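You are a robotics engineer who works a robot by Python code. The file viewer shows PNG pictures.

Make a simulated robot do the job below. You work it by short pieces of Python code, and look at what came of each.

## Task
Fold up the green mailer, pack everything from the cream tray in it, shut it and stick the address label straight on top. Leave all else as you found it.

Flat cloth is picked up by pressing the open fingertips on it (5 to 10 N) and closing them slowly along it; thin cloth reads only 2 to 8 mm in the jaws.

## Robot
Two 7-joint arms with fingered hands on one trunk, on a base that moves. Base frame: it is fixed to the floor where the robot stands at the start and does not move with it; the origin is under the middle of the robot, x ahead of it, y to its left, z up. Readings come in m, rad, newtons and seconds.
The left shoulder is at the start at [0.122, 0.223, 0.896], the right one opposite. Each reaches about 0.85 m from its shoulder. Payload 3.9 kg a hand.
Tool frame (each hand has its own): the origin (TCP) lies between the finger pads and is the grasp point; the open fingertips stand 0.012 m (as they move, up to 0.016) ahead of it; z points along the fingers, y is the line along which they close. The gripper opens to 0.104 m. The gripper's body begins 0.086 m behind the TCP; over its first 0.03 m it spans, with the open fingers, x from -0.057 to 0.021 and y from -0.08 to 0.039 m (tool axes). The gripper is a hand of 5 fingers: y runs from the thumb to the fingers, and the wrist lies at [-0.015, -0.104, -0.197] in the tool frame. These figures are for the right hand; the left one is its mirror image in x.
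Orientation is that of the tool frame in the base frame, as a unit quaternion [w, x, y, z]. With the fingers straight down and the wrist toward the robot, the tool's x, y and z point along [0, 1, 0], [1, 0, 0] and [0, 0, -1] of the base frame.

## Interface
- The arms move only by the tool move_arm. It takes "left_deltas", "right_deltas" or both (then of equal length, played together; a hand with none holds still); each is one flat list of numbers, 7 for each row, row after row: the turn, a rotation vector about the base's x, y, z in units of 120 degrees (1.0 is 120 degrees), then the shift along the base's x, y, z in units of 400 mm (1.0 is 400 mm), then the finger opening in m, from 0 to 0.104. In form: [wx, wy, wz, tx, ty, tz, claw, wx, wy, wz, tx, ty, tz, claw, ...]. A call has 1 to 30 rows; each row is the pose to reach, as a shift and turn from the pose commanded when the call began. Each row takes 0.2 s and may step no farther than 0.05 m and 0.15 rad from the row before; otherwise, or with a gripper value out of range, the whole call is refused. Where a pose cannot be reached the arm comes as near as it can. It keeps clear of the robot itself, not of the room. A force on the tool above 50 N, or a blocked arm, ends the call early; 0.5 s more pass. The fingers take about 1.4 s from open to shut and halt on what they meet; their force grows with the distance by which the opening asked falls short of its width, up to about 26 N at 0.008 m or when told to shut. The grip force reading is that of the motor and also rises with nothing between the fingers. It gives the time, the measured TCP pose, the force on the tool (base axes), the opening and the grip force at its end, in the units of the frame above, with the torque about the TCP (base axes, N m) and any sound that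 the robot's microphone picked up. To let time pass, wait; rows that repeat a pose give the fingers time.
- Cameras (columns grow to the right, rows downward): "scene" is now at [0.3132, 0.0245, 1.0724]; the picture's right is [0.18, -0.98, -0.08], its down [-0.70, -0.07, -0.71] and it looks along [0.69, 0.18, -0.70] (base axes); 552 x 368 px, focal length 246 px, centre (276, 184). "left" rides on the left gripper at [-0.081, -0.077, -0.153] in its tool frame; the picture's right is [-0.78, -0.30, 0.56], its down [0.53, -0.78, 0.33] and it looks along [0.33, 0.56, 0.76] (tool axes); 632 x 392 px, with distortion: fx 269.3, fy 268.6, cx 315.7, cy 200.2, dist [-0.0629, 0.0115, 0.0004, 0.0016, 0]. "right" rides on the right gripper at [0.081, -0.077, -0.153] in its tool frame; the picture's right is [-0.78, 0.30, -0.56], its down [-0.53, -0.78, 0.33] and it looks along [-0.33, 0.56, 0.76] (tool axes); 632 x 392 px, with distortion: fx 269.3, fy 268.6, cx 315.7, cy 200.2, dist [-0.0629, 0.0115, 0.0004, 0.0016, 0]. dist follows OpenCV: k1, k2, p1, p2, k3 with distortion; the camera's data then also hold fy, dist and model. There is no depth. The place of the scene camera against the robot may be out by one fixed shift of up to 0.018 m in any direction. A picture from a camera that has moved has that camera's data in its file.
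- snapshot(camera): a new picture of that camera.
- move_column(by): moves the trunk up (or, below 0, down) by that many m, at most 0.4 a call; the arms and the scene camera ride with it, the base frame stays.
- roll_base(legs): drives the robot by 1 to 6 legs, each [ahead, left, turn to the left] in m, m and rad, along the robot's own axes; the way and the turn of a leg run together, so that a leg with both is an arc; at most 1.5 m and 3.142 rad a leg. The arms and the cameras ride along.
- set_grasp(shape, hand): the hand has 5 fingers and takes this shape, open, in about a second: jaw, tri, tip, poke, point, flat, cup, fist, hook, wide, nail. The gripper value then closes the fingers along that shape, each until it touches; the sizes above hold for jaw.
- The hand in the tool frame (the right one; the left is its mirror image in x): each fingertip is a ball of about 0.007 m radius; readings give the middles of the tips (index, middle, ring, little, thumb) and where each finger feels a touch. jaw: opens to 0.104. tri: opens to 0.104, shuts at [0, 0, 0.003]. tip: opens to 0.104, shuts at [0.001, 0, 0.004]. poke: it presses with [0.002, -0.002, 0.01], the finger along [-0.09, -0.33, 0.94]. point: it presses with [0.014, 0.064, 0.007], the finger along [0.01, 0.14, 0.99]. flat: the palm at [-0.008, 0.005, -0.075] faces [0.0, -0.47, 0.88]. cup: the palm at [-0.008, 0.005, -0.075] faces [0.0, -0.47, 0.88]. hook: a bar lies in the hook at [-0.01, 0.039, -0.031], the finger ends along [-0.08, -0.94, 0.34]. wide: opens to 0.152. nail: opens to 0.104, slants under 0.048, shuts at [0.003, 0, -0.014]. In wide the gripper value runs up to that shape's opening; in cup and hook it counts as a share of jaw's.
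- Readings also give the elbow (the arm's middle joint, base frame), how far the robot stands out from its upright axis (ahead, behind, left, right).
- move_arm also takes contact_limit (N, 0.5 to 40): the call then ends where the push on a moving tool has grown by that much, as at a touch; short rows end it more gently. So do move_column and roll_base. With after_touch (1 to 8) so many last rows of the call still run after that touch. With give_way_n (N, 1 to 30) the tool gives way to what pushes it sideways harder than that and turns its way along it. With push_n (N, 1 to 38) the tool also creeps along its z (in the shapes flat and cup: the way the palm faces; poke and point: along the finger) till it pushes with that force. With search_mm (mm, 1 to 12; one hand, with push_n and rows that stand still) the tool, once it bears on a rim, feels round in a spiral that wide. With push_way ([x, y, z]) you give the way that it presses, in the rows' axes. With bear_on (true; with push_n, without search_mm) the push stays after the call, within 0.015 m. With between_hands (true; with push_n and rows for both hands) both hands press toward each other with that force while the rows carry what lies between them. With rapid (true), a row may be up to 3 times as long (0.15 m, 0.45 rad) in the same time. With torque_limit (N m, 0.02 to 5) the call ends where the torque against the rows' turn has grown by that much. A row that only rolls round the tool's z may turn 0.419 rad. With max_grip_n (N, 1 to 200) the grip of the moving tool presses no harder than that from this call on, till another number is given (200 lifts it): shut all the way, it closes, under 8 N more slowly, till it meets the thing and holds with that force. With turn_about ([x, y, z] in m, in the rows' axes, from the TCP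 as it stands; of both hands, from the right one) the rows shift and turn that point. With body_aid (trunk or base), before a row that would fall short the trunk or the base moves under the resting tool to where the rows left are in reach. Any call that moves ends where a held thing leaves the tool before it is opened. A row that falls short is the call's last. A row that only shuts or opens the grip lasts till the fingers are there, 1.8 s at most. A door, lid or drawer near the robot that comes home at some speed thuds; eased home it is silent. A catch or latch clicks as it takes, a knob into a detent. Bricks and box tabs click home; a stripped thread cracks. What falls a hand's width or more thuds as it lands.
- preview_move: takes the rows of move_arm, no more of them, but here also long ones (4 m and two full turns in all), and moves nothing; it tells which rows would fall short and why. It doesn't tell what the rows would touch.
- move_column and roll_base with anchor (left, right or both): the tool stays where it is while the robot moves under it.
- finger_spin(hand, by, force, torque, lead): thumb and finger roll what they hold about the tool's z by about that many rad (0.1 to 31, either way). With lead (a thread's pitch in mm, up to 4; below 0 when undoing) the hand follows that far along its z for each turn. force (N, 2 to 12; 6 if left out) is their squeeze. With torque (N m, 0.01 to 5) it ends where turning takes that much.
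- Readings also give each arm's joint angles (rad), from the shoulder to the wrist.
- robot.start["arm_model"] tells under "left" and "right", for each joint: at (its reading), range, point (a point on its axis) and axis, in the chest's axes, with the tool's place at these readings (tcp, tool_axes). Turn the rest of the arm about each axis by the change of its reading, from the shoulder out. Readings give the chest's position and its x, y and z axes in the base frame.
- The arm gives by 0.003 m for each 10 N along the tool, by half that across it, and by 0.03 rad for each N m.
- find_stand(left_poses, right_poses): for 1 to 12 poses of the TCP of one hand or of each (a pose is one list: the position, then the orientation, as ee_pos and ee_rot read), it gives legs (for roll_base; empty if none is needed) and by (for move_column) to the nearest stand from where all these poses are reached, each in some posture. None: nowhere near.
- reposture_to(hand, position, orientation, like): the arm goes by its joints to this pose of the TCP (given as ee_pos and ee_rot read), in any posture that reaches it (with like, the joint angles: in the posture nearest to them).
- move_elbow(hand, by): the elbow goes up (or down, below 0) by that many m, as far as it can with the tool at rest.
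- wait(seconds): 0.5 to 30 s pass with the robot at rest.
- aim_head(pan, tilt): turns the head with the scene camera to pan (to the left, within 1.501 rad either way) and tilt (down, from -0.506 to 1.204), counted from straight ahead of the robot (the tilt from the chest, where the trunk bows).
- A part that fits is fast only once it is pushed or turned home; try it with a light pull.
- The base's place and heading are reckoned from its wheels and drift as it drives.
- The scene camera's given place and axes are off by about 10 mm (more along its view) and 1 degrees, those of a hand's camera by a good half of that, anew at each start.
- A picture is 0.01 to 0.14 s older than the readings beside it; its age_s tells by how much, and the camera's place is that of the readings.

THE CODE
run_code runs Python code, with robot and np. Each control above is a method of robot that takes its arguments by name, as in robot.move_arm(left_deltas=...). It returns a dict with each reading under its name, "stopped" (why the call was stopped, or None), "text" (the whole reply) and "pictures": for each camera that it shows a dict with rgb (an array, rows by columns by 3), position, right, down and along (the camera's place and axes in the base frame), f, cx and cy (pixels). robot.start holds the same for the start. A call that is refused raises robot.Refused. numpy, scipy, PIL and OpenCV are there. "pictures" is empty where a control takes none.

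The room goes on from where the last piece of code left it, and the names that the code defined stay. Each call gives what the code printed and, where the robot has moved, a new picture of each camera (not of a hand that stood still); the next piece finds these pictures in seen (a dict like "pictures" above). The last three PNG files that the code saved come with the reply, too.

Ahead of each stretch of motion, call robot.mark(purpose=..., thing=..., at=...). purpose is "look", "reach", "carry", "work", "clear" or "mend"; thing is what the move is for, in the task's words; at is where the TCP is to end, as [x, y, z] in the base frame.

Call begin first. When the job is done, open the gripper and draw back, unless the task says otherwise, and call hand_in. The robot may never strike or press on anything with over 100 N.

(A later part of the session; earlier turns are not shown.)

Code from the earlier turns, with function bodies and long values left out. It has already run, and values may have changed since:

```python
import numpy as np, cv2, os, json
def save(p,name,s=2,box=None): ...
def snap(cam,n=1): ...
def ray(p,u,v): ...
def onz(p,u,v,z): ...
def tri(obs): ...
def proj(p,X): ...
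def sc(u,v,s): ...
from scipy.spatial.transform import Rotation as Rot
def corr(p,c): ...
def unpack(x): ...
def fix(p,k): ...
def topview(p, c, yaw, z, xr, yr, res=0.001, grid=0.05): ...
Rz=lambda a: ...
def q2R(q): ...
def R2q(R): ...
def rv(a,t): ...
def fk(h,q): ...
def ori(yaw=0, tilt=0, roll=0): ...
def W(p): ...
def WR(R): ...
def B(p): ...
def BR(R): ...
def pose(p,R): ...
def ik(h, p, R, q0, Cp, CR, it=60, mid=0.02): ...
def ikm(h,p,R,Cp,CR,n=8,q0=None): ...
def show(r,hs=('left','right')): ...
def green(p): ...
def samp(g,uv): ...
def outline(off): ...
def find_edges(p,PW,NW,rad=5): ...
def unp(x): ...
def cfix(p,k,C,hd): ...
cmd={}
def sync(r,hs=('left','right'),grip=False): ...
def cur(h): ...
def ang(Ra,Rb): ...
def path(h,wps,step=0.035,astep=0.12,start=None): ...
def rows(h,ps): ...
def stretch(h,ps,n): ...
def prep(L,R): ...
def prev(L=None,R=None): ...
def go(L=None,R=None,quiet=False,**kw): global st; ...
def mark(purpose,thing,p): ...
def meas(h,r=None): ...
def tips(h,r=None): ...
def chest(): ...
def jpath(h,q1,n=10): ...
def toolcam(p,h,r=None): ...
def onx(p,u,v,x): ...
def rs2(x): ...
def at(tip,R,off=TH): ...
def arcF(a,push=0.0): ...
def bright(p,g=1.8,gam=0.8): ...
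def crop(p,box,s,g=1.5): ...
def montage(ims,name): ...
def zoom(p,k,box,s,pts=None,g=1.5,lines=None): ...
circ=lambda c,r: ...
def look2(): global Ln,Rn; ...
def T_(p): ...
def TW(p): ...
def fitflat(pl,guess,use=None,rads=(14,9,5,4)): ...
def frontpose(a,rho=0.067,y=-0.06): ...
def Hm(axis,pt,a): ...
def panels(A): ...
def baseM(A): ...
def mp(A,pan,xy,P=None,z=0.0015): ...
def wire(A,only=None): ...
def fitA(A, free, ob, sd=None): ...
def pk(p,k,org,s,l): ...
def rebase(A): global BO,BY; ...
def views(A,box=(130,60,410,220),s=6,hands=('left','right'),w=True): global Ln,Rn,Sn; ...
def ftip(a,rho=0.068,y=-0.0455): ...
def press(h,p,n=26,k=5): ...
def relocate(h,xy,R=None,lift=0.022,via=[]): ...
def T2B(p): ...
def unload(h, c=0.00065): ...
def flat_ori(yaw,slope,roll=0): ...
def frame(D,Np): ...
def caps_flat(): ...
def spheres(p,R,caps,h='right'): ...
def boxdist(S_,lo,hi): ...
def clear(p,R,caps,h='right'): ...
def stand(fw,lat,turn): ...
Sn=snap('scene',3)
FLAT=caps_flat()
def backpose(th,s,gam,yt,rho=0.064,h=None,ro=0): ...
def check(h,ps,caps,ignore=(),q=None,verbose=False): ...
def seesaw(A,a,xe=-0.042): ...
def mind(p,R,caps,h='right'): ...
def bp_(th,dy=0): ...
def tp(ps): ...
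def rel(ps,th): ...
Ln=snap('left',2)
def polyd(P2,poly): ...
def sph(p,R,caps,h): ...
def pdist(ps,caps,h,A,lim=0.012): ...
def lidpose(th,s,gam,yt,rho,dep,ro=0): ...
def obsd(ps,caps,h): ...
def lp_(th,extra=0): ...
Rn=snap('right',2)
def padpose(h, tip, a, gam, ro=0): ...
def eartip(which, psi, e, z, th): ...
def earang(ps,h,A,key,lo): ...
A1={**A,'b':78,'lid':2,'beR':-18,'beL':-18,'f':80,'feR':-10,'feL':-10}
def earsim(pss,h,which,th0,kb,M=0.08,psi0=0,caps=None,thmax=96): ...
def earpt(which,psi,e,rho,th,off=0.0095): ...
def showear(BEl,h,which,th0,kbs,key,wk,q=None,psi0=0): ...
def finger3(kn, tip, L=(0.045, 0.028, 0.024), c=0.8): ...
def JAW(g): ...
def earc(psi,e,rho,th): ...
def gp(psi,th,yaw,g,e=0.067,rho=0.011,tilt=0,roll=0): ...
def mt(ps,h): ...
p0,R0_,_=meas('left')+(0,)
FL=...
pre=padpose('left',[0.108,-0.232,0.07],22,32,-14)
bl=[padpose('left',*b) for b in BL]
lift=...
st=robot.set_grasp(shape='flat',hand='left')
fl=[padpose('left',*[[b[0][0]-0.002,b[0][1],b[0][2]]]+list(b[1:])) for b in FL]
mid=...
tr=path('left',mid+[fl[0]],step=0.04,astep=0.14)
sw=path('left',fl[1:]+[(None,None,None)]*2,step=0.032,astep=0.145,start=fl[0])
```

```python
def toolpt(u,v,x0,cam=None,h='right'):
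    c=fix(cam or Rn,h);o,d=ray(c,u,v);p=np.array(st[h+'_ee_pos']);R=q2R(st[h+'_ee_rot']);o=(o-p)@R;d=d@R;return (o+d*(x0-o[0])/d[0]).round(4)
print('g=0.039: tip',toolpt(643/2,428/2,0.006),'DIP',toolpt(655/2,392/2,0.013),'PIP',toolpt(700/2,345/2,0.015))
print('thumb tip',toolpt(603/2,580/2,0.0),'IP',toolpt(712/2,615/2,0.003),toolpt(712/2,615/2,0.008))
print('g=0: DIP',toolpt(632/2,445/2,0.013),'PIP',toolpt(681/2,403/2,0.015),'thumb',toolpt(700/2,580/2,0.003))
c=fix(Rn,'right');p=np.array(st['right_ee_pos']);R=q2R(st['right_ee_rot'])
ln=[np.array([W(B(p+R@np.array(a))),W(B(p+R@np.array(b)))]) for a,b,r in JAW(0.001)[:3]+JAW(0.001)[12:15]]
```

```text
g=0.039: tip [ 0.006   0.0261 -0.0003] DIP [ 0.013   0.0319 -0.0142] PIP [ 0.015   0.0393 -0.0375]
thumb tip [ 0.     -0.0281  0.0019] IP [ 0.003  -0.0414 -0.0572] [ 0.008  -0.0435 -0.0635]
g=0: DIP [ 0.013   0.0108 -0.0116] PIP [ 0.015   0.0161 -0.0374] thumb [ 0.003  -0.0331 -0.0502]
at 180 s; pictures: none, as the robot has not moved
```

```python
ob=pk(Sn,'scene',(80,80),4,[(60,835,'iL',(-0.0805,0.304)),(174,546,'iL',(0.0805,0.304)),(173,292,'wL',(0.306,0.1955)),(1141,275,'wR',(0.306,-0.1955)),(487,650,'beL',(0.091,0.211)),(346,864,'f',(-0.1695,0.13)),(988,853,'f',(-0.1695,-0.13))])+pk(Ln,'left',(0,0),2,[(304,157,'beL',(0.151,0.213)),(246,250,'beL',(0.091,0.211)),(690,130,'f',(-0.1695,-0.13)),(595,416,'f',(-0.1695,0.13))])+pk(Rn,'right',(0,0),2,[(893,72,'b',(0.169,0.13)),(676,108,'beL',(0.091,0.211))])
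A2=fitA({**A1,'x':0,'y':0,'yaw':0,'beL':100},['x','y','yaw','b','lid','beL','f'],ob)
A1.update(f=71,beL=100,feL=90)
ex=[padpose('left',*b) for b in [([-0.084,-0.072,0.049],-5,20,2),([-0.084,-0.072,0.049],-5,20,2),([-0.084,-0.072,0.049],-5,20,2),([-0.062,-0.082,0.05],-2,21,2),([-0.044,-0.104,0.056],2,22,0),([-0.03,-0.122,0.085],8,22,-4),([-0.005,-0.115,0.13],14,20,-8),([0.035,-0.085,0.175],20,16,-12),([0.066,-0.065,0.195],22,14,-15),([0.092,-0.062,0.195],22,14,-17),([0.118,-0.06,0.19],22,14,-19)]]
pp=path('left',ex,step=0.032,astep=0.14);q=np.array(st['left_joint angles']);Cp,CR=chest()
for ps in pp:
    q,e,er,mg,el=ik('left',W(ps[0]),WR(ps[1]),q,Cp,CR,30);t=mt(ps,'left')
    print(t,round(e,3),round(mg,2),obsd(ps,FLAT,'left'),pdist(ps,FLAT,'left',{**A1,'lid':min(5,-np.degrees(np.arctan2(t[0]+0.009-0.087,t[2]-0.082))) if t[2]>0.15 else 5}))
```

```text
{'x': 0.0009, 'y': -0.0008, 'yaw': 0.2462, 'b': 89.8739, 'lid': 6.7756, 'beL': 104.8975, 'f': 69.0848} res [ 1.1 -0.9  1.5 -1.1  1.2 -0.4  0.3  0.8  1.7 -0.2  0.8  0.4  0.4  0.3 -1.6 -1.7  0.1  1.  -0.4 -2.1 -0.1  1.3 -2.8 -2.5 -1.8 -1. ]
[-0.084  0.072  0.049] 0.0 0.53 {} {'base': (9.3, 3.9, '+'), 'f': (5.1, 2.9, '+'), 'feL': (-9.1, 2.4, '-')}
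[-0.084  0.072  0.049] 0.0 0.51 {} {'base': (9.3, 3.9, '+'), 'f': (5.1, 2.9, '+'), 'feL': (-9.1, 2.4, '-')}
[-0.084  0.072  0.049] 0.0 0.46 {} {'base': (9.3, 3.9, '+'), 'f': (5.1, 2.9, '+'), 'feL': (-9.1, 2.4, '-')}
[-0.062  0.082  0.05 ] 0.0 0.44 {'table': (27.5, 3.9)} {'base': (11.1, 3.9, '+'), 'feL': (-8.8, 1.4, '+'), 'sL': (11.4, 3.9, '+')}
[-0.044  0.104  0.056] 0.0 0.42 {'table': (23.9, 3.9)} {'feL': (-8.0, 0.6, '+')}
[-0.037  0.113  0.071] 0.0 0.42 {} {'feL': (-7.8, 1.7, '-')}
[-0.03   0.122  0.085] 0.0 0.41 {} {'feL': (-8.2, 1.8, '-')}
[-0.017  0.118  0.108] 0.0 0.42 {} {'feL': (-2.3, 2.9, '-')}
[-0.005  0.115  0.13 ] 0.0 0.43 {} {}
[0.008 0.105 0.145] 0.0 0.45 {} {}
[0.022 0.095 0.16 ] 0.0 0.47 {} {}
[0.035 0.085 0.175] 0.0 0.5 {} {}
[0.051 0.075 0.185] 0.0 0.51 {} {}
[0.066 0.065 0.195] 0.0 0.53 {} {'lid': (-0.5, 4.9, '+'), 't': (-2.0, 4.9, '+'), 'wL': (8.3, 4.9, '+')}
[0.092 0.062 0.195] 0.0 0.52 {} {'lid': (-0.2, 1.9, '+'), 't': (6.9, 4.9, '+')}
[0.118 0.06  0.19 ] 0.0 0.51 {} {'lid': (-0.9, 1.9, '+')}
at 180 s; pictures: none, as the robot has not moved
```

```python
ex=[padpose('left',*b) for b in [([-0.083,-0.072,0.049],-5,20,2),([-0.083,-0.072,0.049],-5,20,2),([-0.083,-0.072,0.049],-5,20,2),([-0.060,-0.084,0.05],-2,21,2),([-0.043,-0.110,0.053],2,22,0),([-0.034,-0.140,0.062],5,22,-2),([-0.022,-0.142,0.095],9,21,-4),([0.002,-0.122,0.135],14,19,-6),([0.035,-0.09,0.165],20,16,-8),([0.064,-0.066,0.178],22,14,-10),([0.088,-0.062,0.178],22,14,-13),([0.112,-0.06,0.174],22,14,-17),([0.112,-0.06,0.174],22,14,-17),([0.088,-0.062,0.178],22,14,-13),([0.055,-0.072,0.176],20,15,-8)]]
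pp=path('left',ex,step=0.034,astep=0.14)
check('left',pp,FLAT)
mark('work','green mailer',ex[-4][0])
go(L=pp)
show(st,['right'])
views({**A1,'lid':-4},box=(80,40,380,320),s=4,hands=('left','right'))
```

```text
left 20 rows; joint margin 0.37 unreached [] near {'table': (0.021, 3, 4)}
t 184.7 stopped None
left B [-0.033   0.1203  0.2153] F [-0.5 -0.1  0.5] M [-0.02, 0.06, -0.04] w 0.0963 gf 0.1 flat q [0.646, 1.229, -0.778, 1.923, 2.642, -1.073, 0.272] el [-0.24  0.49  0.26]
  >> right_still pressing with: 28
  >> right_touch: [[0.0072, 0.0018, 0.0081], [-0.0111, -0.0032, 0.0026], -, -, [0.0047, -0.0104, 0.0089]]
  >> left joints allow a turn about the tool's z of: [2.094, -2.443]
t 184.7 stopped None
right B [ 0.0238 -0.1111  0.0123] F [-3.2 -4.8 29.5] M [-0.32, 0.14, -0.01] w 0.0008 gf 10.4 jaw q [0.618, 0.602, -0.75, 1.988, 1.145, -1.328, -0.483] el [-0.17 -0.44  0.12]
  >> right_still pressing with: 28
  >> right_touch: [[0.0072, 0.0018, 0.0081], [-0.0111, -0.0032, 0.0026], -, -, [0.0047, -0.0104, 0.0089]]
  >> left joints allow a turn about the tool's z of: [2.094, -2.443]
at 185 s; pictures: scene, left, a.png, b.png, c.png
```

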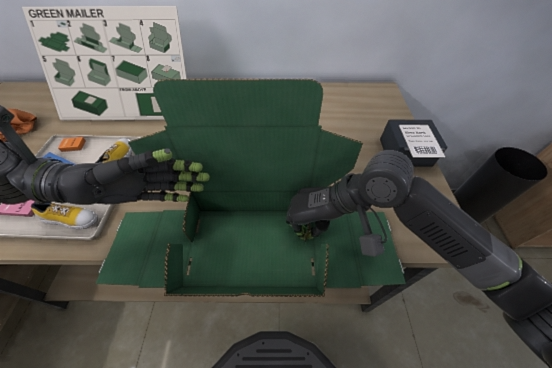

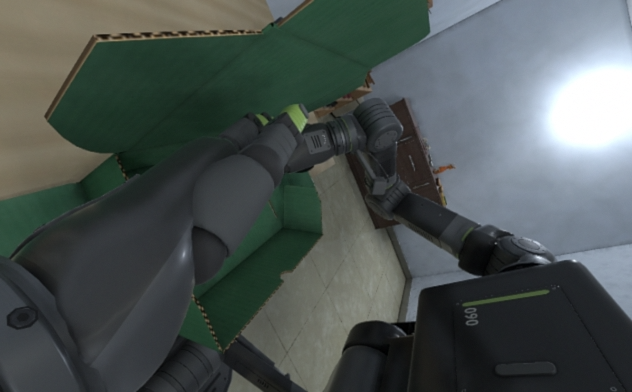

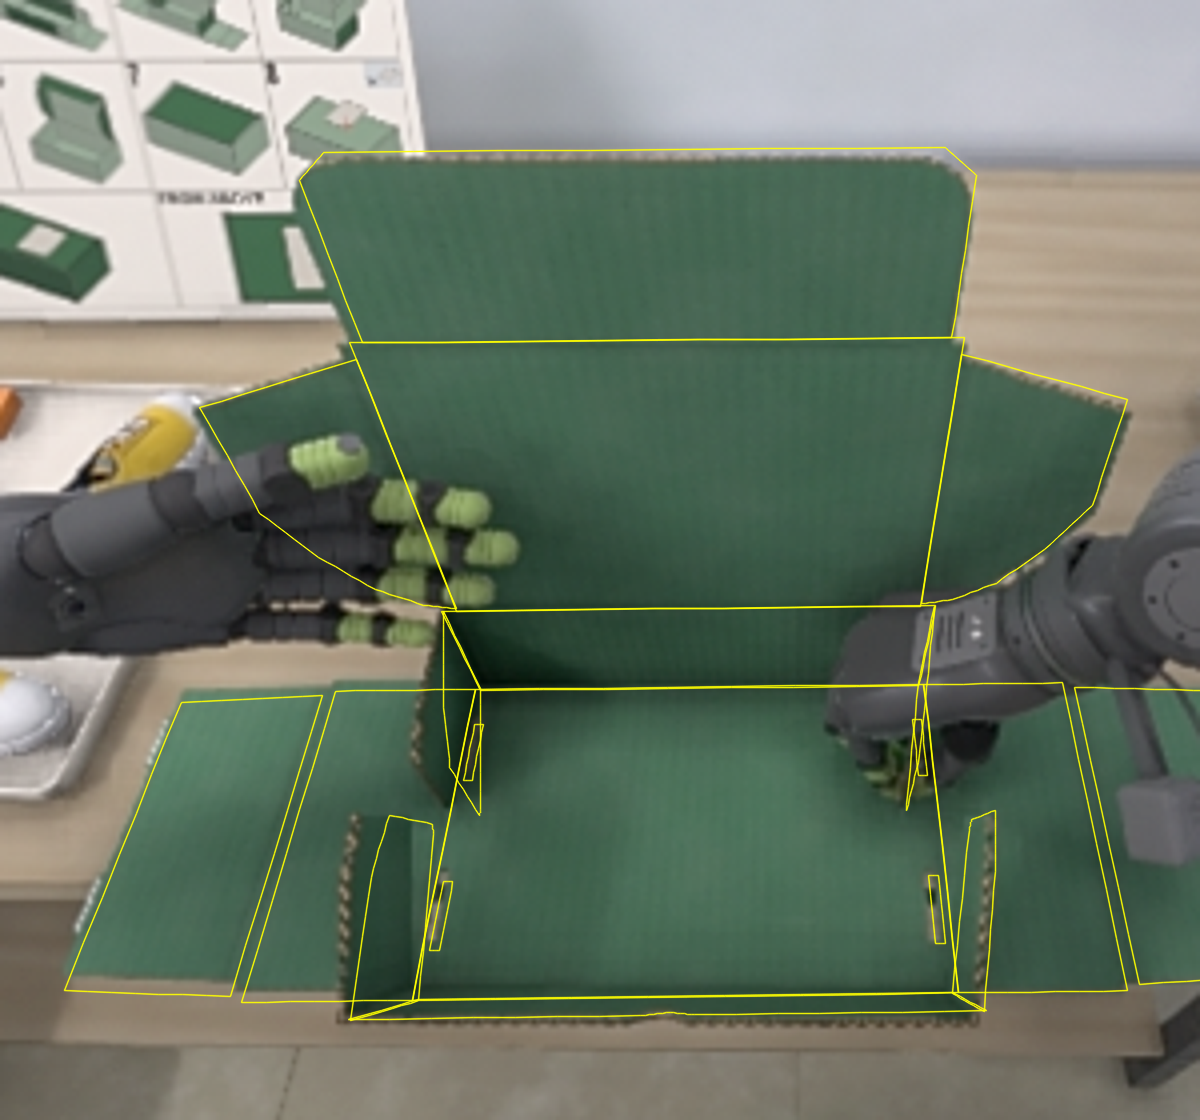

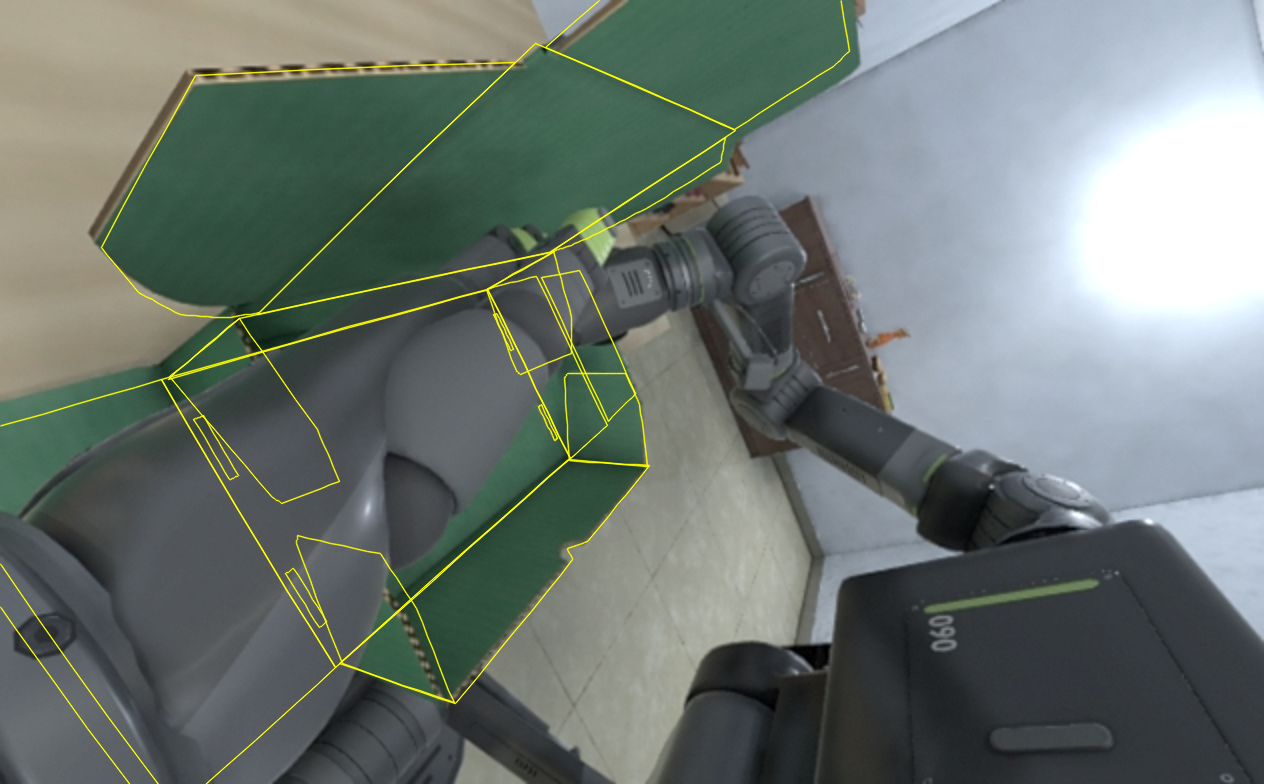

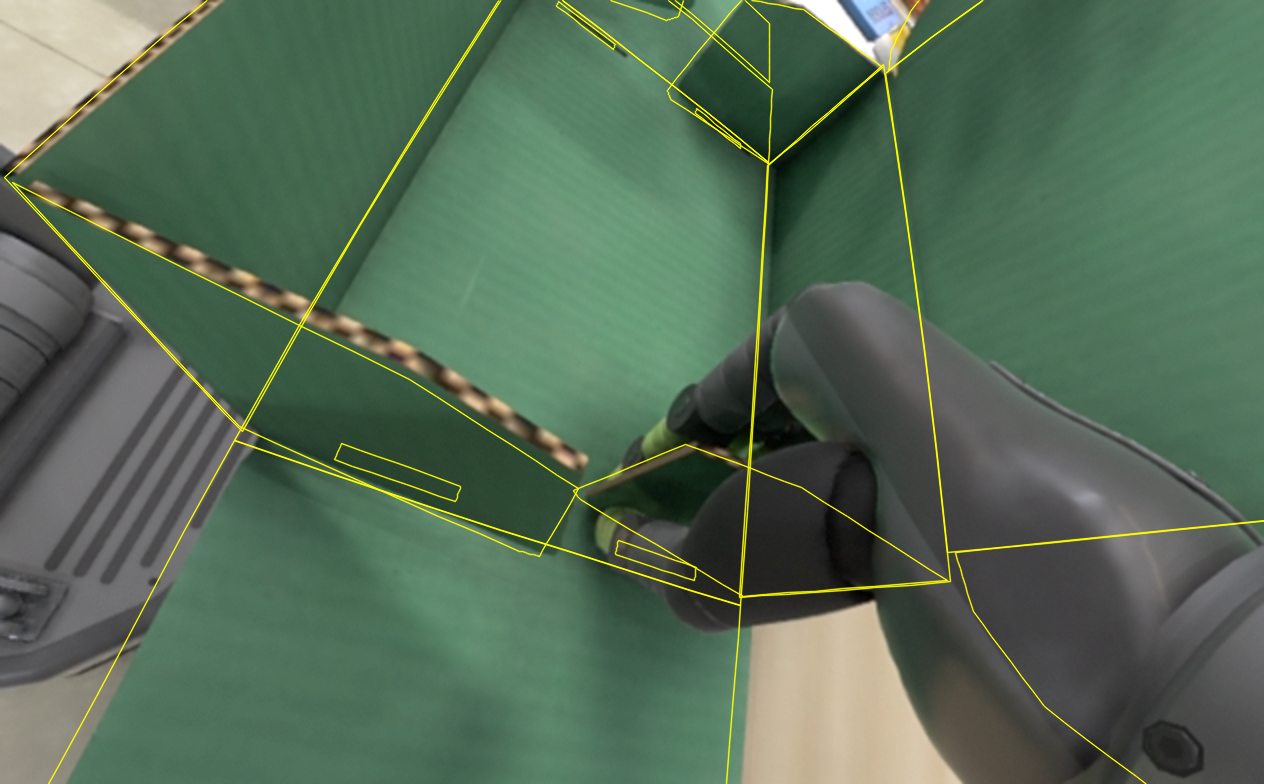

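```python
ob=pk(Sn,'scene',(80,40),4,[(68,974,'iL',(-0.0805,0.304)),(186,690,'iL',(0.0805,0.304)),(333,682,'sL',(0.087,0.2155)),(250,987,'sL',(-0.087,0.2155)),(1130,410,'wR',(0.306,-0.1955)),(446,804,'beL',(0.091,0.211)),(416,760,'beL',(0.151,0.213)),(354,815,'feL',(-0.151,0.213)),(342,1020,'f',(-0.1695,0.13)),(978,1024,'f',(-0.1695,-0.13)),(990,820,'feR',(-0.151,-0.213)),(963,345,'lid',(0.338,-0.122)),(341,345,'lid',(0.338,0.122))])+pk(Ln,'left',(0,0),2,[(190,72,'wL',(0.306,0.1955)),(92,236,'wL',(0.243,0.1955)),(647,466,'f',(-0.1695,-0.13)),(452,700,'f',(-0.1695,0.13))])+pk(Rn,'right',(0,0),2,[(585,462,'feR',(-0.151,-0.213)),(255,437,'base',(-0.087,-0.133))])
A2=fitA({**A1,'x':0,'y':0,'yaw':0,'beL':90,'feL':80,'lid':-2,'b':90},['x','y','yaw','b','lid','beL','feL','feR','f','wL','wR'],ob)
zoom(Sn,'scene',(80,40,380,320),4,None,1.2,wire(A2)).save('a.png')
```

```text
{'x': 0.005, 'y': 0.0014, 'yaw': -0.4734, 'b': 90.517, 'lid': -2.0119, 'beL': 87.9518, 'feL': 81.0337, 'feR': 80.9311, 'f': 67.341, 'wL': -0.4014, 'wR': 2.7243} res [-0.4  0.3 -0.4  0.3  1.  -0.2 -2.1  0.3 -0.1  0.   0.6  0.6 -0.5  0.2 -0.1 -0.4  0.6 -0.5  0.5 -2.3  0.1 -2.3  0.3 -0.3  1.3  0.2  0.7 -0.1 -0.2
 -0.2 -0.1  1.3 -1.7  2.9 -0.2 -0.  -0.2  0.9]
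at 185 s; pictures: a.png
```

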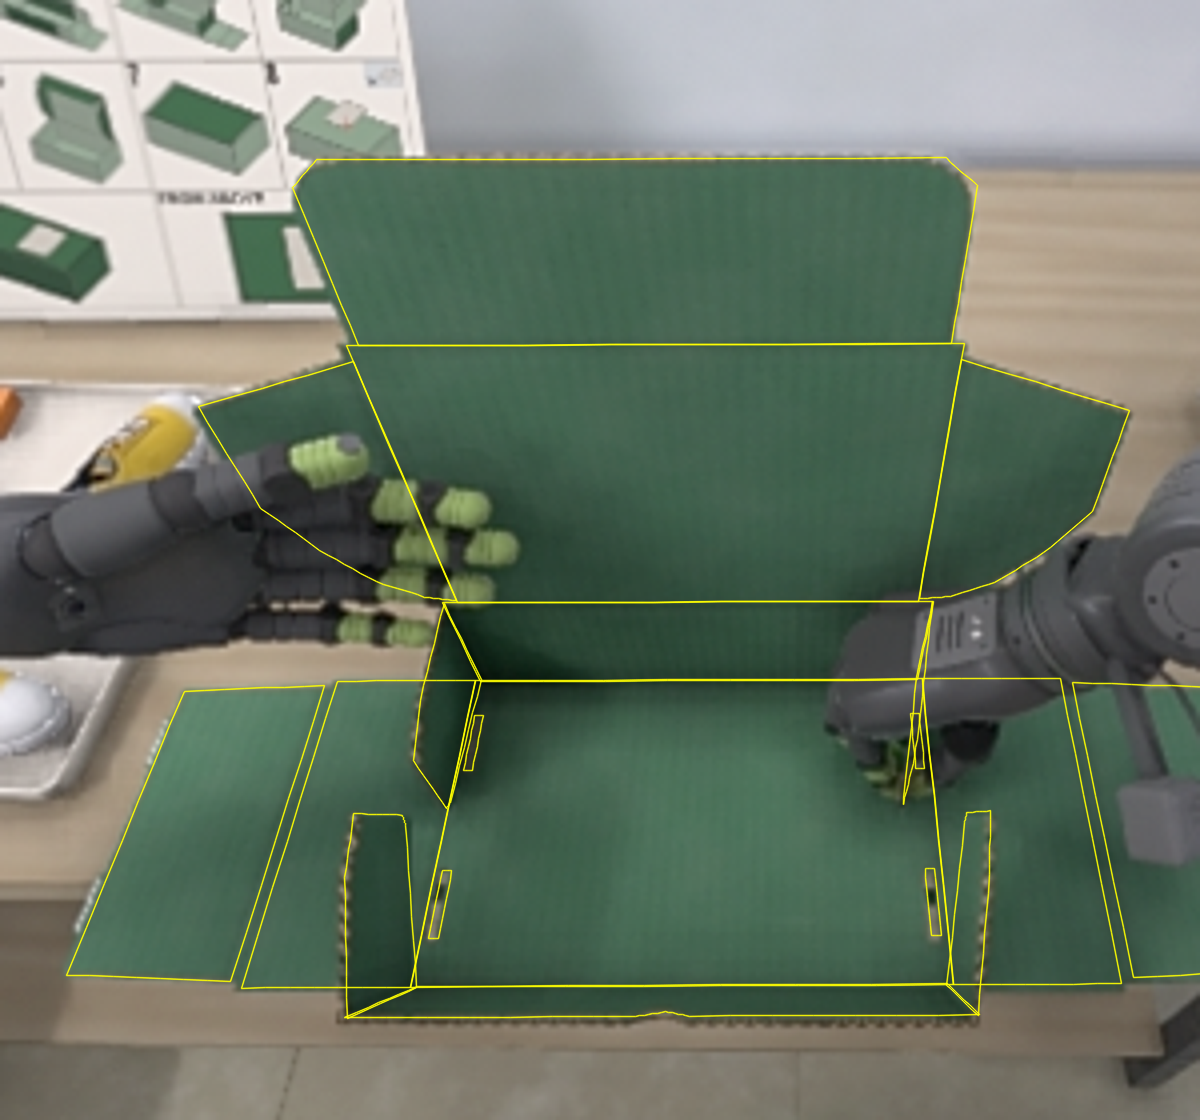

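```python
A=rebase(A2);A.update(beR=99);print(A)
def JAW(g):
    s=min(g,0.104)/0.104;c=[]
    T=[(0.006,0.007+g/2,0.004),(-0.011,0.007+g/2,0.004),(-0.0275,0.008+g/2,0.0),(-0.0425,0.010+g*0.452,-0.012-0.007*s)]
    K=[(0.008,0.02,-0.07),(-0.011,0.02,-0.07),(-0.029,0.02,-0.07),(-0.046,0.02,-0.07)];sc=[1,1,0.95,0.75]
    for k,t,s_ in zip(K,T,sc):
        t=np.array(t);d=t+s_*np.array([0,0.006-0.002*s,-0.018]);p=t+s_*np.array([0,0.017-0.010*s,-0.041])
        c+=[(np.array(k),p,0.009),(p,d,0.008),(d,t,0.007)]
    tt=np.array((0,-0.008-g/2,0.003));ip=np.array((0.002,-0.022-g*0.36,-0.024));mc=np.array((0.005,-0.036-g*0.19,-0.055))
    c+=[(ip,tt,0.008),(mc,ip,0.010),(np.array((0.008,-0.035,-0.1)),mc,0.014)]
    return c+[((0.003,0.012,-0.088),(0.0,-0.04,-0.122),0.014),((-0.019,0.012,-0.088),(-0.018,-0.04,-0.122),0.014),((-0.041,0.012,-0.088),(-0.035,-0.04,-0.122),0.014)]
def jp(h,tip,yaw,tilt,g,roll=0):
    # pose by the middle fingertip; tip, yaw and roll are given as for the right side of the box
    R=ori(yaw,tilt,roll);p=at(tip,R,np.array([-0.011,0.007+g/2,0.004]))
    if h=='left':
        My=np.diag([1,-1,1.]);R=My@R@np.diag([-1,1,1.]);p=My@p
    return p,R,g
def sp(h,s,z,tilt,g=0.104,x=-0.045,yaw=90): return jp(h,[x,-0.133-s,z],yaw,tilt,g)
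fw=[jp('left',*b) for b in [([-0.055,-0.10,0.165],72,55,0.104,-60),([-0.125,-0.105,0.125],74,55,0.104,-25),([-0.158,-0.105,0.075],74,56,0.104,-4),([-0.14,-0.105,0.06],76,56,0.104),([-0.117,-0.105,0.06],76,56,0.104),([-0.135,-0.125,0.058],75,57,0.104),([-0.14,-0.17,0.052],74,58,0.104),([-0.105,-0.27,0.034],73,59,0.104)]]
und=[sp('left',0.198,0.004,60,x=-0.076,yaw=72),sp('left',0.176,-0.017,60,x=-0.07,yaw=72),sp('left',0.152,-0.034,60,x=-0.066,yaw=72)]
c_=cur('left');pp=path('left',fw+und,step=0.035,astep=0.145,start=(c_[0],c_[1],0.104));q=np.array(st['left_joint angles']);Cp,CR=chest()
for ps in pp:
    q,e,er,mg,el=ik('left',W(ps[0]),WR(ps[1]),q,Cp,CR,30)
    print((ps[0]+ps[1]@[0.011,0.059,0.004]).round(3),round(e,3),round(mg,2),q.round(1),B(el).round(2),obsd(ps,JAW(ps[2]),'left'),pdist(ps,JAW(ps[2]),'left',A))
print(pdist(fw[4],JAW(0.104),'left',{**A,'f':87}))
```

```text
box in table frame [-0.1855 -0.0052  0.    ] 0.72
{'f': 67.341, 'feL': 81.0337, 'feR': 80.9311, 'b': 90.517, 'beR': 99, 'x': 0, 'y': 0, 'yaw': 0, 'lid': -2.0119, 'beL': 87.9518, 'wL': -0.4014, 'wR': 2.7243}
[0.003 0.082 0.19 ] 0.0 0.59 [ 0.3  0.9 -0.2  1.9  2.3 -1.3  0.5] [-0.27  0.44  0.16] {} {}
[0.006 0.084 0.192] 0.0 0.57 [ 0.3  0.8 -0.   1.9  2.1 -1.4  0.5] [-0.26  0.41  0.12] {} {}
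[0.008 0.085 0.193] 0.0 0.55 [ 0.3  0.7  0.   2.   2.1 -1.5  0.4] [-0.26  0.4   0.12] {} {}
[0.009 0.086 0.195] 0.0 0.54 [ 0.3  0.7  0.   2.   2.  -1.4  0.2] [-0.27  0.4   0.12] {} {}
[0.009 0.087 0.197] 0.0 0.51 [ 0.3  0.7  0.   2.   2.  -1.4  0.1] [-0.27  0.4   0.12] {} {}
[0.009 0.088 0.199] 0.0 0.49 [ 0.2  0.7  0.1  2.   2.  -1.4 -0. ] [-0.28  0.4   0.12] {} {}
[0.007 0.089 0.2  ] 0.0 0.46 [ 0.2  0.7  0.1  2.1  2.  -1.4 -0.1] [-0.28  0.4   0.11] {} {}
[0.005 0.09  0.202] 0.0 0.44 [ 0.2  0.7  0.1  2.1  2.  -1.4 -0.3] [-0.29  0.4   0.11] {} {}
[0.002 0.091 0.202] 0.0 0.41 [ 0.1  0.7  0.2  2.1  2.  -1.4 -0.4] [-0.3   0.4   0.11] {} {}
[-0.002  0.091  0.203] 0.0 0.38 [ 0.1  0.7  0.2  2.1  2.  -1.3 -0.5] [-0.31  0.39  0.1 ] {} {}
[-0.006  0.092  0.203] 0.0 0.36 [ 0.1  0.7  0.2  2.2  1.9 -1.3 -0.7] [-0.32  0.39  0.1 ] {} {}
[-0.011  0.093  0.202] 0.0 0.34 [ 0.   0.6  0.3  2.2  1.9 -1.3 -0.8] [-0.33  0.38  0.09] {} {}
[-0.016  0.094  0.2  ] 0.0 0.32 [-0.   0.6  0.3  2.2  1.9 -1.3 -1. ] [-0.34  0.38  0.09] {} {}
[-0.022  0.094  0.197] 0.0 0.31 [-0.1  0.6  0.3  2.2  1.9 -1.3 -1.1] [-0.35  0.37  0.08] {} {}
[-0.028  0.095  0.194] 0.0 0.31 [-0.1  0.5  0.3  2.2  1.9 -1.3 -1.3] [-0.36  0.36  0.07] {} {}
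[-0.033  0.096  0.19 ] 0.0 0.3 [-0.1  0.5  0.4  2.2  1.9 -1.3 -1.5] [-0.37  0.34  0.07] {} {}
[-0.039  0.097  0.185] 0.0 0.31 [-0.1  0.5  0.4  2.2  1.9 -1.4 -1.7] [-0.38  0.33  0.06] {} {}
[-0.045  0.098  0.179] 0.0 0.32 [-0.2  0.4  0.4  2.2  2.  -1.4 -1.8] [-0.38  0.32  0.06] {} {}
[-0.05   0.099  0.172] 0.0 0.34 [-0.2  0.4  0.4  2.2  2.  -1.4 -2. ] [-0.39  0.3   0.05] {} {}
[-0.055  0.1    0.165] 0.0 0.36 [-0.2  0.3  0.4  2.1  2.  -1.5 -2.2] [-0.39  0.29  0.05] {} {}
[-0.07   0.101  0.158] 0.0 0.35 [-0.2  0.3  0.5  2.2  2.  -1.5 -2.1] [-0.41  0.29  0.05] {} {}
[-0.084  0.102  0.151] 0.0 0.35 [-0.3  0.3  0.5  2.2  2.  -1.5 -2. ] [-0.43  0.29  0.05] {} {}
[-0.098  0.103  0.143] 0.0 0.34 [-0.4  0.3  0.5  2.2  2.  -1.5 -2. ] [-0.44  0.28  0.06] {} {}
[-0.112  0.104  0.134] 0.0 0.35 [-0.4  0.3  0.5  2.2  2.1 -1.5 -1.9] [-0.46  0.28  0.07] {} {}
[-0.125  0.105  0.125] 0.0 0.36 [-0.5  0.3  0.5  2.2  2.1 -1.5 -1.8] [-0.48  0.28  0.07] {} {}
[-0.136  0.105  0.109] 0.0 0.39 [-0.5  0.3  0.5  2.1  2.1 -1.5 -1.8] [-0.49  0.28  0.08] {} {}
[-0.147  0.105  0.092] 0.0 0.42 [-0.6  0.3  0.5  2.1  2.1 -1.5 -1.7] [-0.5   0.27  0.09] {} {}
[-0.158  0.105  0.075] 0.0 0.45 [-0.6  0.3  0.4  2.   2.1 -1.6 -1.7] [-0.51  0.27  0.09] {} {'f': (11.3, 11.9, '-')}
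[-0.14   0.105  0.06 ] 0.0 0.46 [-0.5  0.3  0.4  2.   2.1 -1.5 -1.7] [-0.49  0.28  0.08] {} {'f': (-4.7, 11.9, '+'), 'feL': (-6.1, 11.9, '-')}
[-0.117  0.105  0.06 ] 0.0 0.48 [-0.4  0.3  0.3  1.9  2.1 -1.5 -1.6] [-0.47  0.29  0.07] {} {'f': (-6.6, 4.7, '-'), 'feL': (-6.1, 11.9, '+')}
[-0.135  0.125  0.058] 0.0 0.42 [-0.5  0.3  0.4  1.9  2.1 -1.6 -1.7] [-0.48  0.29  0.08] {} {'f': (-0.6, 8.9, '-'), 'feL': (-0.4, 8.9, '-')}
[-0.137  0.147  0.055] 0.0 0.37 [-0.5  0.3  0.5  1.8  2.1 -1.6 -1.7] [-0.48  0.29  0.08] {} {}
[-0.14   0.17   0.052] 0.0 0.33 [-0.5  0.3  0.5  1.8  2.2 -1.7 -1.7] [-0.48  0.3   0.08] {} {}
[-0.131  0.195  0.048] 0.0 0.29 [-0.4  0.4  0.5  1.7  2.2 -1.7 -1.7] [-0.46  0.31  0.08] {} {}
[-0.122  0.22   0.043] 0.0 0.25 [-0.4  0.4  0.5  1.6  2.2 -1.8 -1.7] [-0.45  0.33  0.08] {} {}
[-0.114  0.245  0.039] 0.0 0.2 [-0.3  0.5  0.5  1.5  2.2 -1.8 -1.8] [-0.43  0.34  0.08] {} {}
[-0.105  0.27   0.034] 0.0 0.16 [-0.3  0.5  0.5  1.4  2.3 -1.8 -1.8] [-0.42  0.35  0.08] {} {}
[-0.095  0.29   0.024] 0.0 0.11 [-0.2  0.6  0.5  1.2  2.3 -1.9 -1.8] [-0.4   0.36  0.09] {} {}
[-0.086  0.311  0.014] 0.0 0.06 [-0.1  0.6  0.4  1.1  2.2 -1.9 -1.9] [-0.37  0.37  0.09] {} {'iL': (8.0, 5.9, '+')}
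[-0.076  0.331  0.004] 0.001 0.02 [-0.1  0.7  0.4  0.9  2.2 -2.  -2. ] [-0.35  0.39  0.1 ] {'table': (17.7, 11.9)} {}
[-0.07   0.309 -0.017] 0.0 0.03 [-0.   0.6  0.4  0.9  2.2 -2.  -2. ] [-0.34  0.37  0.08] {'table': (7.2, 11.9)} {'iL': (7.4, 2.3, '-')}
[-0.066  0.285 -0.034] 0.0 0.07 [-0.   0.6  0.3  0.9  2.1 -1.9 -2. ] [-0.34  0.36  0.08] {'table': (2.9, 11.9)} {'iL': (4.3, 3.9, '-')}
{'f': (-5.5, 11.9, '-'), 'feL': (-5.7, 11.9, '-')}
at 185 s; pictures: none, as the robot has not moved
```

```python
JAW0=JAW
def JAW(g):
    if g<=0.104: return JAW0(g)
    w=(g-0.104)/0.048;c0=JAW0(0.104);c=[]
    T=[(0.006,0.083,-0.013),(-0.011,0.083,-0.013),(-0.028,0.082,-0.017),(-0.043,0.072,-0.032)]
    for i,t in enumerate(T):
        k=c0[3*i][0];t=np.array(t);p=k+0.47*(t-k)+[0,0.005,-0.005];d=k+0.77*(t-k)+[0,0.003,-0.003]
        p=c0[3*i][1]*(1-w)+w*p;d=c0[3*i+1][1]*(1-w)+w*d;t=c0[3*i+2][1]*(1-w)+w*t
        c+=[(k,p,0.009),(p,d,0.008),(d,t,0.007)]
    tt=c0[12][1]*(1-w)+w*np.array([0,-0.084,-0.013]);ip=c0[12][0]*(1-w)+w*np.array([0.002,-0.075,-0.037]);mc=c0[13][0]*(1-w)+w*np.array([0.005,-0.06,-0.062])
    return c+[(ip,tt,0.008),(mc,ip,0.010),(c0[14][0],mc,0.014)]+c0[15:]
def mtip(g): return np.array(JAW(g)[5][1])
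def jp(h,tip,yaw,tilt,g,roll=0):
    R=ori(yaw,tilt,roll);p=at(tip,R,mtip(g))
    if h=='left':
        My=np.diag([1,-1,1.]);R=My@R@np.diag([-1,1,1.]);p=My@p
    return p,R,g
for g,tilt,yaw in ((0.104,60,45),(0.104,50,55),(0.152,25,72),(0.152,25,60),(0.152,15,72),(0.152,35,60)):
    ps=sp('left',0.152,-0.028,tilt,g,x=-0.066,yaw=yaw);s_=ikm('left',W(ps[0]),WR(ps[1]),Cp,CR,6,q0=np.array(st['left_joint angles']))
    print(g,tilt,yaw,[(round(m,2),q.round(1).tolist(),B(e).round(2).tolist()) for m,q,e in s_ if q[5]<0][:1],obsd(ps,JAW(g),'left'),pdist(ps,JAW(g),'left',A))
Rc=cur('left')[1]
for ro in (-60,0,60,90):print(ro,np.degrees(ang(jp('left',[0,0,0],72,30,0.152,ro)[1],Rc)))
```

```text
0.104 60 45 [(np.float64(0.35), [-0.3, 0.2, 0.8, 1.3, 2.1, -1.7, -1.9], [-0.43, 0.26, 0.05])] {'table': (16.7, 8.9)} {'iL': (-1.2, 4.2, '-')}
0.104 50 55 [(np.float64(0.38), [-0.3, 0.4, 0.6, 1.4, 2.0, -1.6, -1.8], [-0.43, 0.31, 0.06])] {'table': (11.5, 11.9)} {'iL': (-7.4, 4.2, '-')}
0.152 25 72 [(np.float64(0.49), [-0.3, 0.7, 0.4, 1.5, 1.9, -1.5, -1.7], [-0.41, 0.41, 0.13])] {'table': (1.5, 11.9)} {'iL': (7.5, 4.5, '-')}
0.152 25 60 [] {'table': (7.7, 11.9)} {'iL': (6.5, 4.4, '-')}
0.152 15 72 [(np.float64(0.56), [-0.4, 0.8, 0.4, 1.7, 1.8, -1.4, -1.6], [-0.42, 0.42, 0.14])] {'table': (0.7, 11.9)} {'iL': (2.1, 4.4, '-')}
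0.152 35 60 [(np.float64(0.48), [-0.4, 0.5, 0.6, 1.5, 1.9, -1.5, -1.8], [-0.44, 0.35, 0.09])] {'table': (8.7, 11.9)} {'iL': (11.8, 4.5, '-')}
-60 158.7456106798072
0 99.37858024878645
60 41.18623445296414
90 17.034715623607024
at 185 s; pictures: none, as the robot has not moved
```

```python
G=0.152
fw=[jp('left',*b) for b in [([-0.06,-0.075,0.16],70,30,G,55),([-0.135,-0.078,0.115],70,28,G,18),([-0.162,-0.082,0.055],70,27,G,0),([-0.143,-0.084,0.04],70,27,G),([-0.124,-0.084,0.04],70,27,G),([-0.146,-0.10,0.04],70,27,G),([-0.146,-0.165,0.042],70,27,G),([-0.112,-0.275,0.034],70,27,G)]]
und=[sp('left',0.200,0.010,27,G,x=-0.086,yaw=70),sp('left',0.186,-0.018,27,G,x=-0.078,yaw=70),sp('left',0.148,-0.036,27,G,x=-0.069,yaw=70)]
c_=cur('left');pp=path('left',fw+und,step=0.038,astep=0.145,start=(c_[0],c_[1],G));q=np.array(st['left_joint angles']);Cp,CR=chest()
for i,ps in enumerate(pp):
    q,e,er,mg,el=ik('left',W(ps[0]),WR(ps[1]),q,Cp,CR,30)
    print(i,(ps[0]+ps[1]@(mtip(G)*[-1,1,1])).round(3),round(e,3),round(mg,2),B(el).round(2),obsd(ps,JAW(ps[2]),'left'),pdist(ps,JAW(ps[2]),'left',A))
print([pdist(fw[4],JAW(G),'left',{**A,'f':f}) for f in (84,87,90)])
print(pdist((c_[0],c_[1],G),JAW(G),'left',A,0.03))
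```

```text
0 [0.017 0.079 0.178] 0.0 0.55 [-0.28  0.44  0.16] {} {}
1 [0.004 0.078 0.175] 0.0 0.5 [-0.3   0.41  0.12] {} {}
2 [-0.01   0.077  0.171] 0.0 0.46 [-0.31  0.4   0.11] {} {}
3 [-0.026  0.076  0.168] 0.0 0.41 [-0.33  0.4   0.11] {} {}
4 [-0.042  0.076  0.164] 0.0 0.37 [-0.35  0.4   0.1 ] {} {}
5 [-0.06   0.075  0.16 ] 0.0 0.32 [-0.38  0.39  0.11] {} {}
6 [-0.074  0.076  0.152] 0.0 0.27 [-0.4   0.4   0.11] {} {}
7 [-0.088  0.077  0.144] 0.0 0.22 [-0.42  0.4   0.12] {} {}
8 [-0.103  0.077  0.135] 0.0 0.17 [-0.44  0.39  0.12] {} {}
9 [-0.119  0.078  0.125] 0.0 0.13 [-0.46  0.38  0.12] {} {}
10 [-0.135  0.078  0.115] 0.0 0.09 [-0.49  0.36  0.12] {} {}
11 [-0.144  0.079  0.096] 0.0 0.09 [-0.51  0.34  0.12] {} {}
12 [-0.153  0.081  0.076] 0.0 0.11 [-0.53  0.31  0.12] {} {'f': (3.7, 11.9, '-')}
13 [-0.162  0.082  0.055] 0.0 0.13 [-0.55  0.29  0.12] {} {}
14 [-0.143  0.084  0.04 ] 0.0 0.2 [-0.53  0.3   0.12] {} {'f': (2.1, 11.9, '-'), 'feL': (3.4, 10.6, '-')}
15 [-0.124  0.084  0.04 ] 0.0 0.23 [-0.51  0.32  0.11] {} {'f': (-4.0, 8.9, '-'), 'feL': (-8.5, 10.6, '+')}
16 [-0.146  0.1    0.04 ] 0.0 0.23 [-0.53  0.31  0.12] {} {'f': (4.9, 11.9, '-'), 'feL': (5.3, 11.9, '-')}
17 [-0.146  0.132  0.041] 0.0 0.29 [-0.53  0.31  0.12] {} {}
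18 [-0.146  0.165  0.042] 0.0 0.37 [-0.52  0.32  0.12] {} {}
19 [-0.137  0.192  0.04 ] 0.0 0.45 [-0.51  0.34  0.12] {} {}
20 [-0.129  0.22   0.038] 0.0 0.47 [-0.5   0.35  0.12] {} {}
21 [-0.12   0.248  0.036] 0.0 0.44 [-0.48  0.37  0.13] {} {}
22 [-0.112  0.275  0.034] 0.0 0.41 [-0.47  0.38  0.13] {} {}
23 [-0.099  0.304  0.022] 0.0 0.39 [-0.45  0.4   0.13] {} {}
24 [-0.086  0.333  0.01 ] 0.0 0.36 [-0.42  0.41  0.14] {} {}
25 [-0.078  0.319 -0.018] 0.0 0.4 [-0.42  0.41  0.13] {'table': (15.1, 11.9)} {}
26 [-0.074  0.3   -0.027] 0.0 0.44 [-0.42  0.4   0.12] {'table': (10.3, 11.9)} {}
27 [-0.069  0.281 -0.036] 0.0 0.47 [-0.42  0.39  0.11] {'table': (5.6, 11.9)} {}
[{'f': (-0.2, 11.9, '-'), 'feL': (3.4, 10.9, '+')}, {'f': (2.5, 11.9, '-'), 'feL': (6.3, 10.9, '+')}, {'f': (5.2, 11.9, '-'), 'feL': (9.1, 10.9, '+')}]
{}
at 185 s; pictures: none, as the robot has not moved
```

```python
fw=[jp('left',*b) for b in [([-0.055,-0.09,0.155],80,33,G,52),([-0.135,-0.095,0.112],82,32,G,16),([-0.163,-0.094,0.066],82,31,G,3),([-0.150,-0.088,0.04],82,30,G),([-0.127,-0.088,0.038],82,30,G),([-0.150,-0.105,0.04],81,29,G),([-0.148,-0.165,0.042],77,28,G),([-0.112,-0.275,0.034],71,27,G)]]
pp=path('left',fw+und,step=0.038,astep=0.145,start=(c_[0],c_[1],G));q=np.array(st['left_joint angles'])
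for i,ps in enumerate(pp):
    q,e,er,mg,el=ik('left',W(ps[0]),WR(ps[1]),q,Cp,CR,30)
    print(i,(ps[0]+ps[1]@(mtip(G)*[-1,1,1])).round(3),round(e,3),round(mg,2),B(el).round(2),obsd(ps,JAW(ps[2]),'left'),pdist(ps,JAW(ps[2]),'left',A))
print([pdist(fw[4],JAW(G),'left',{**A,'f':f}) for f in (84,87,90)])
r=robot.preview_move(left_deltas=rows('left',[(a,b,0.104) for a,b,c in pp]));print(r['text'])
```

```text
0 [0.02  0.08  0.178] 0.0 0.58 [-0.28  0.44  0.15] {} {}
1 [0.01  0.082 0.175] 0.0 0.53 [-0.28  0.4   0.12] {} {}
2 [-0.001  0.083  0.171] 0.0 0.5 [-0.29  0.4   0.11] {} {}
3 [-0.013  0.085  0.167] 0.0 0.5 [-0.31  0.4   0.11] {} {}
4 [-0.026  0.086  0.164] 0.0 0.5 [-0.32  0.4   0.11] {} {}
5 [-0.04   0.088  0.16 ] 0.0 0.5 [-0.33  0.41  0.11] {} {}
6 [-0.055  0.09   0.155] 0.0 0.48 [-0.35  0.41  0.11] {} {}
7 [-0.07   0.091  0.148] 0.0 0.44 [-0.36  0.41  0.12] {} {}
8 [-0.085  0.092  0.14 ] 0.0 0.39 [-0.38  0.41  0.12] {} {}
9 [-0.101  0.093  0.131] 0.0 0.35 [-0.4   0.41  0.13] {} {}
10 [-0.118  0.094  0.122] 0.0 0.31 [-0.43  0.41  0.13] {} {}
11 [-0.135  0.095  0.112] 0.0 0.27 [-0.45  0.4   0.13] {} {}
12 [-0.149  0.095  0.089] 0.0 0.27 [-0.47  0.38  0.13] {} {'f': (9.6, 11.9, '+')}
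13 [-0.163  0.094  0.066] 0.0 0.28 [-0.49  0.36  0.13] {} {'f': (6.9, 11.9, '-'), 'feL': (8.1, 10.9, '-')}
14 [-0.15   0.088  0.04 ] 0.0 0.34 [-0.48  0.36  0.12] {} {'f': (2.0, 10.6, '-'), 'feL': (2.2, 10.6, '-')}
15 [-0.127  0.088  0.038] 0.0 0.39 [-0.46  0.37  0.11] {} {'f': (-3.6, 7.2, '-'), 'feL': (-8.0, 10.6, '+')}
16 [-0.15   0.105  0.04 ] 0.0 0.35 [-0.49  0.36  0.13] {} {'f': (4.3, 11.9, '-'), 'feL': (4.6, 11.9, '-')}
17 [-0.149  0.135  0.041] 0.0 0.39 [-0.49  0.36  0.13] {} {}
18 [-0.148  0.165  0.042] 0.0 0.44 [-0.5   0.36  0.13] {} {}
19 [-0.136  0.202  0.039] 0.0 0.47 [-0.49  0.37  0.13] {} {}
20 [-0.124  0.238  0.037] 0.0 0.44 [-0.48  0.38  0.13] {} {}
21 [-0.112  0.275  0.034] 0.0 0.41 [-0.47  0.39  0.13] {} {}
22 [-0.099  0.304  0.022] 0.0 0.39 [-0.45  0.4   0.14] {} {}
23 [-0.086  0.333  0.01 ] 0.0 0.36 [-0.42  0.41  0.14] {} {}
24 [-0.078  0.319 -0.018] 0.0 0.4 [-0.42  0.41  0.13] {'table': (15.1, 11.9)} {}
25 [-0.074  0.3   -0.027] 0.0 0.44 [-0.42  0.4   0.12] {'table': (10.3, 11.9)} {}
26 [-0.069  0.281 -0.036] 0.0 0.47 [-0.42  0.39  0.11] {'table': (5.6, 11.9)} {}
[{'f': (-2.5, 10.9, '-'), 'feL': (-1.9, 10.6, '-')}, {'f': (0.3, 10.9, '-'), 'feL': (1.1, 10.6, '-')}, {'f': (3.0, 11.9, '-'), 'feL': (4.0, 10.6, '-')}]
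every row is in reach
left fingertips at the last pose, as now bent (base frame): [[0.232, 0.381, 0.762], [0.256, 0.388, 0.761], [0.266, 0.411, 0.761], [0.266, 0.443, 0.762], [0.18, 0.396, 0.764]]
at 185 s; pictures: scene
```

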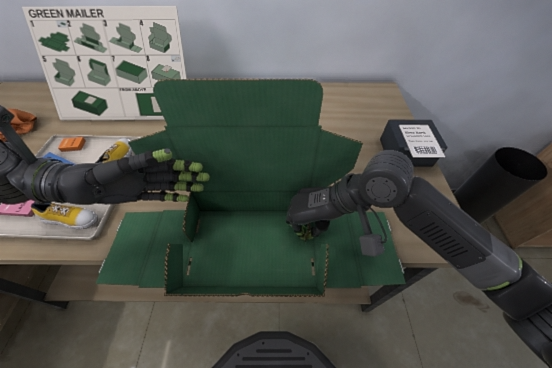

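```python
mark('work','green mailer',fw[4][0])
st=robot.set_grasp(shape='wide',hand='left');cmd['left'][2]=G
print(np.array(st['left_fingertips']),st['left_grip_width'])
fw[1]=jp('left',[-0.144,-0.095,0.114],82,32,G,16);fw[2]=jp('left',[-0.167,-0.094,0.068],82,31,G,3)
pp=path('left',fw+und[:1],step=0.038,astep=0.145)
go(L=pp,max_grip_n=200)
show(st,['right'])
views({**A,'f':80},box=(60,100,380,340),s=4,hands=('left','right'))
```

```text
[[-0.0053  0.0823 -0.014 ]
 [ 0.0116  0.0828 -0.0127]
 [ 0.029   0.0863 -0.0175]
 [ 0.0463  0.0758 -0.0362]
 [-0.0105 -0.0751 -0.008 ]] 0.128
!! off left 0.0043 0.004
t 191.8 stopped None
left B [-0.1169  0.3922 -0.0425] F [ 0.   0.  -0.1] M [0.01, 0.02, -0.03] w 0.1518 gf 0.1 wide q [-0.433, 0.812, 0.527, 1.452, 2.042, -1.595, -1.772] el [-0.42  0.43  0.15]
  >> right_still pressing with: 28
  >> right_touch: [[0.0069, 0.0019, 0.0082], [-0.0115, -0.0032, 0.0025], -, -, [0.0041, -0.0106, 0.0087]]
  >> left joints allow a turn about the tool's z of: [1.571, -4.189]
t 191.8 stopped None
right B [ 0.0198 -0.1121  0.0123] F [-2.  -4.4 28.3] M [-0.27, 0.15, 0.04] w 0.0007 gf 9.9 jaw q [0.621, 0.602, -0.75, 1.988, 1.148, -1.332, -0.482] el [-0.17 -0.44  0.12]
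  >> right_still pressing with: 28
  >> right_touch: [[0.0069, 0.0019, 0.0082], [-0.0115, -0.0032, 0.0025], -, -, [0.0041, -0.0106, 0.0087]]
  >> left joints allow a turn about the tool's z of: [1.571, -4.189]
at 192 s; pictures: scene, left, a.png, b.png, c.png
```

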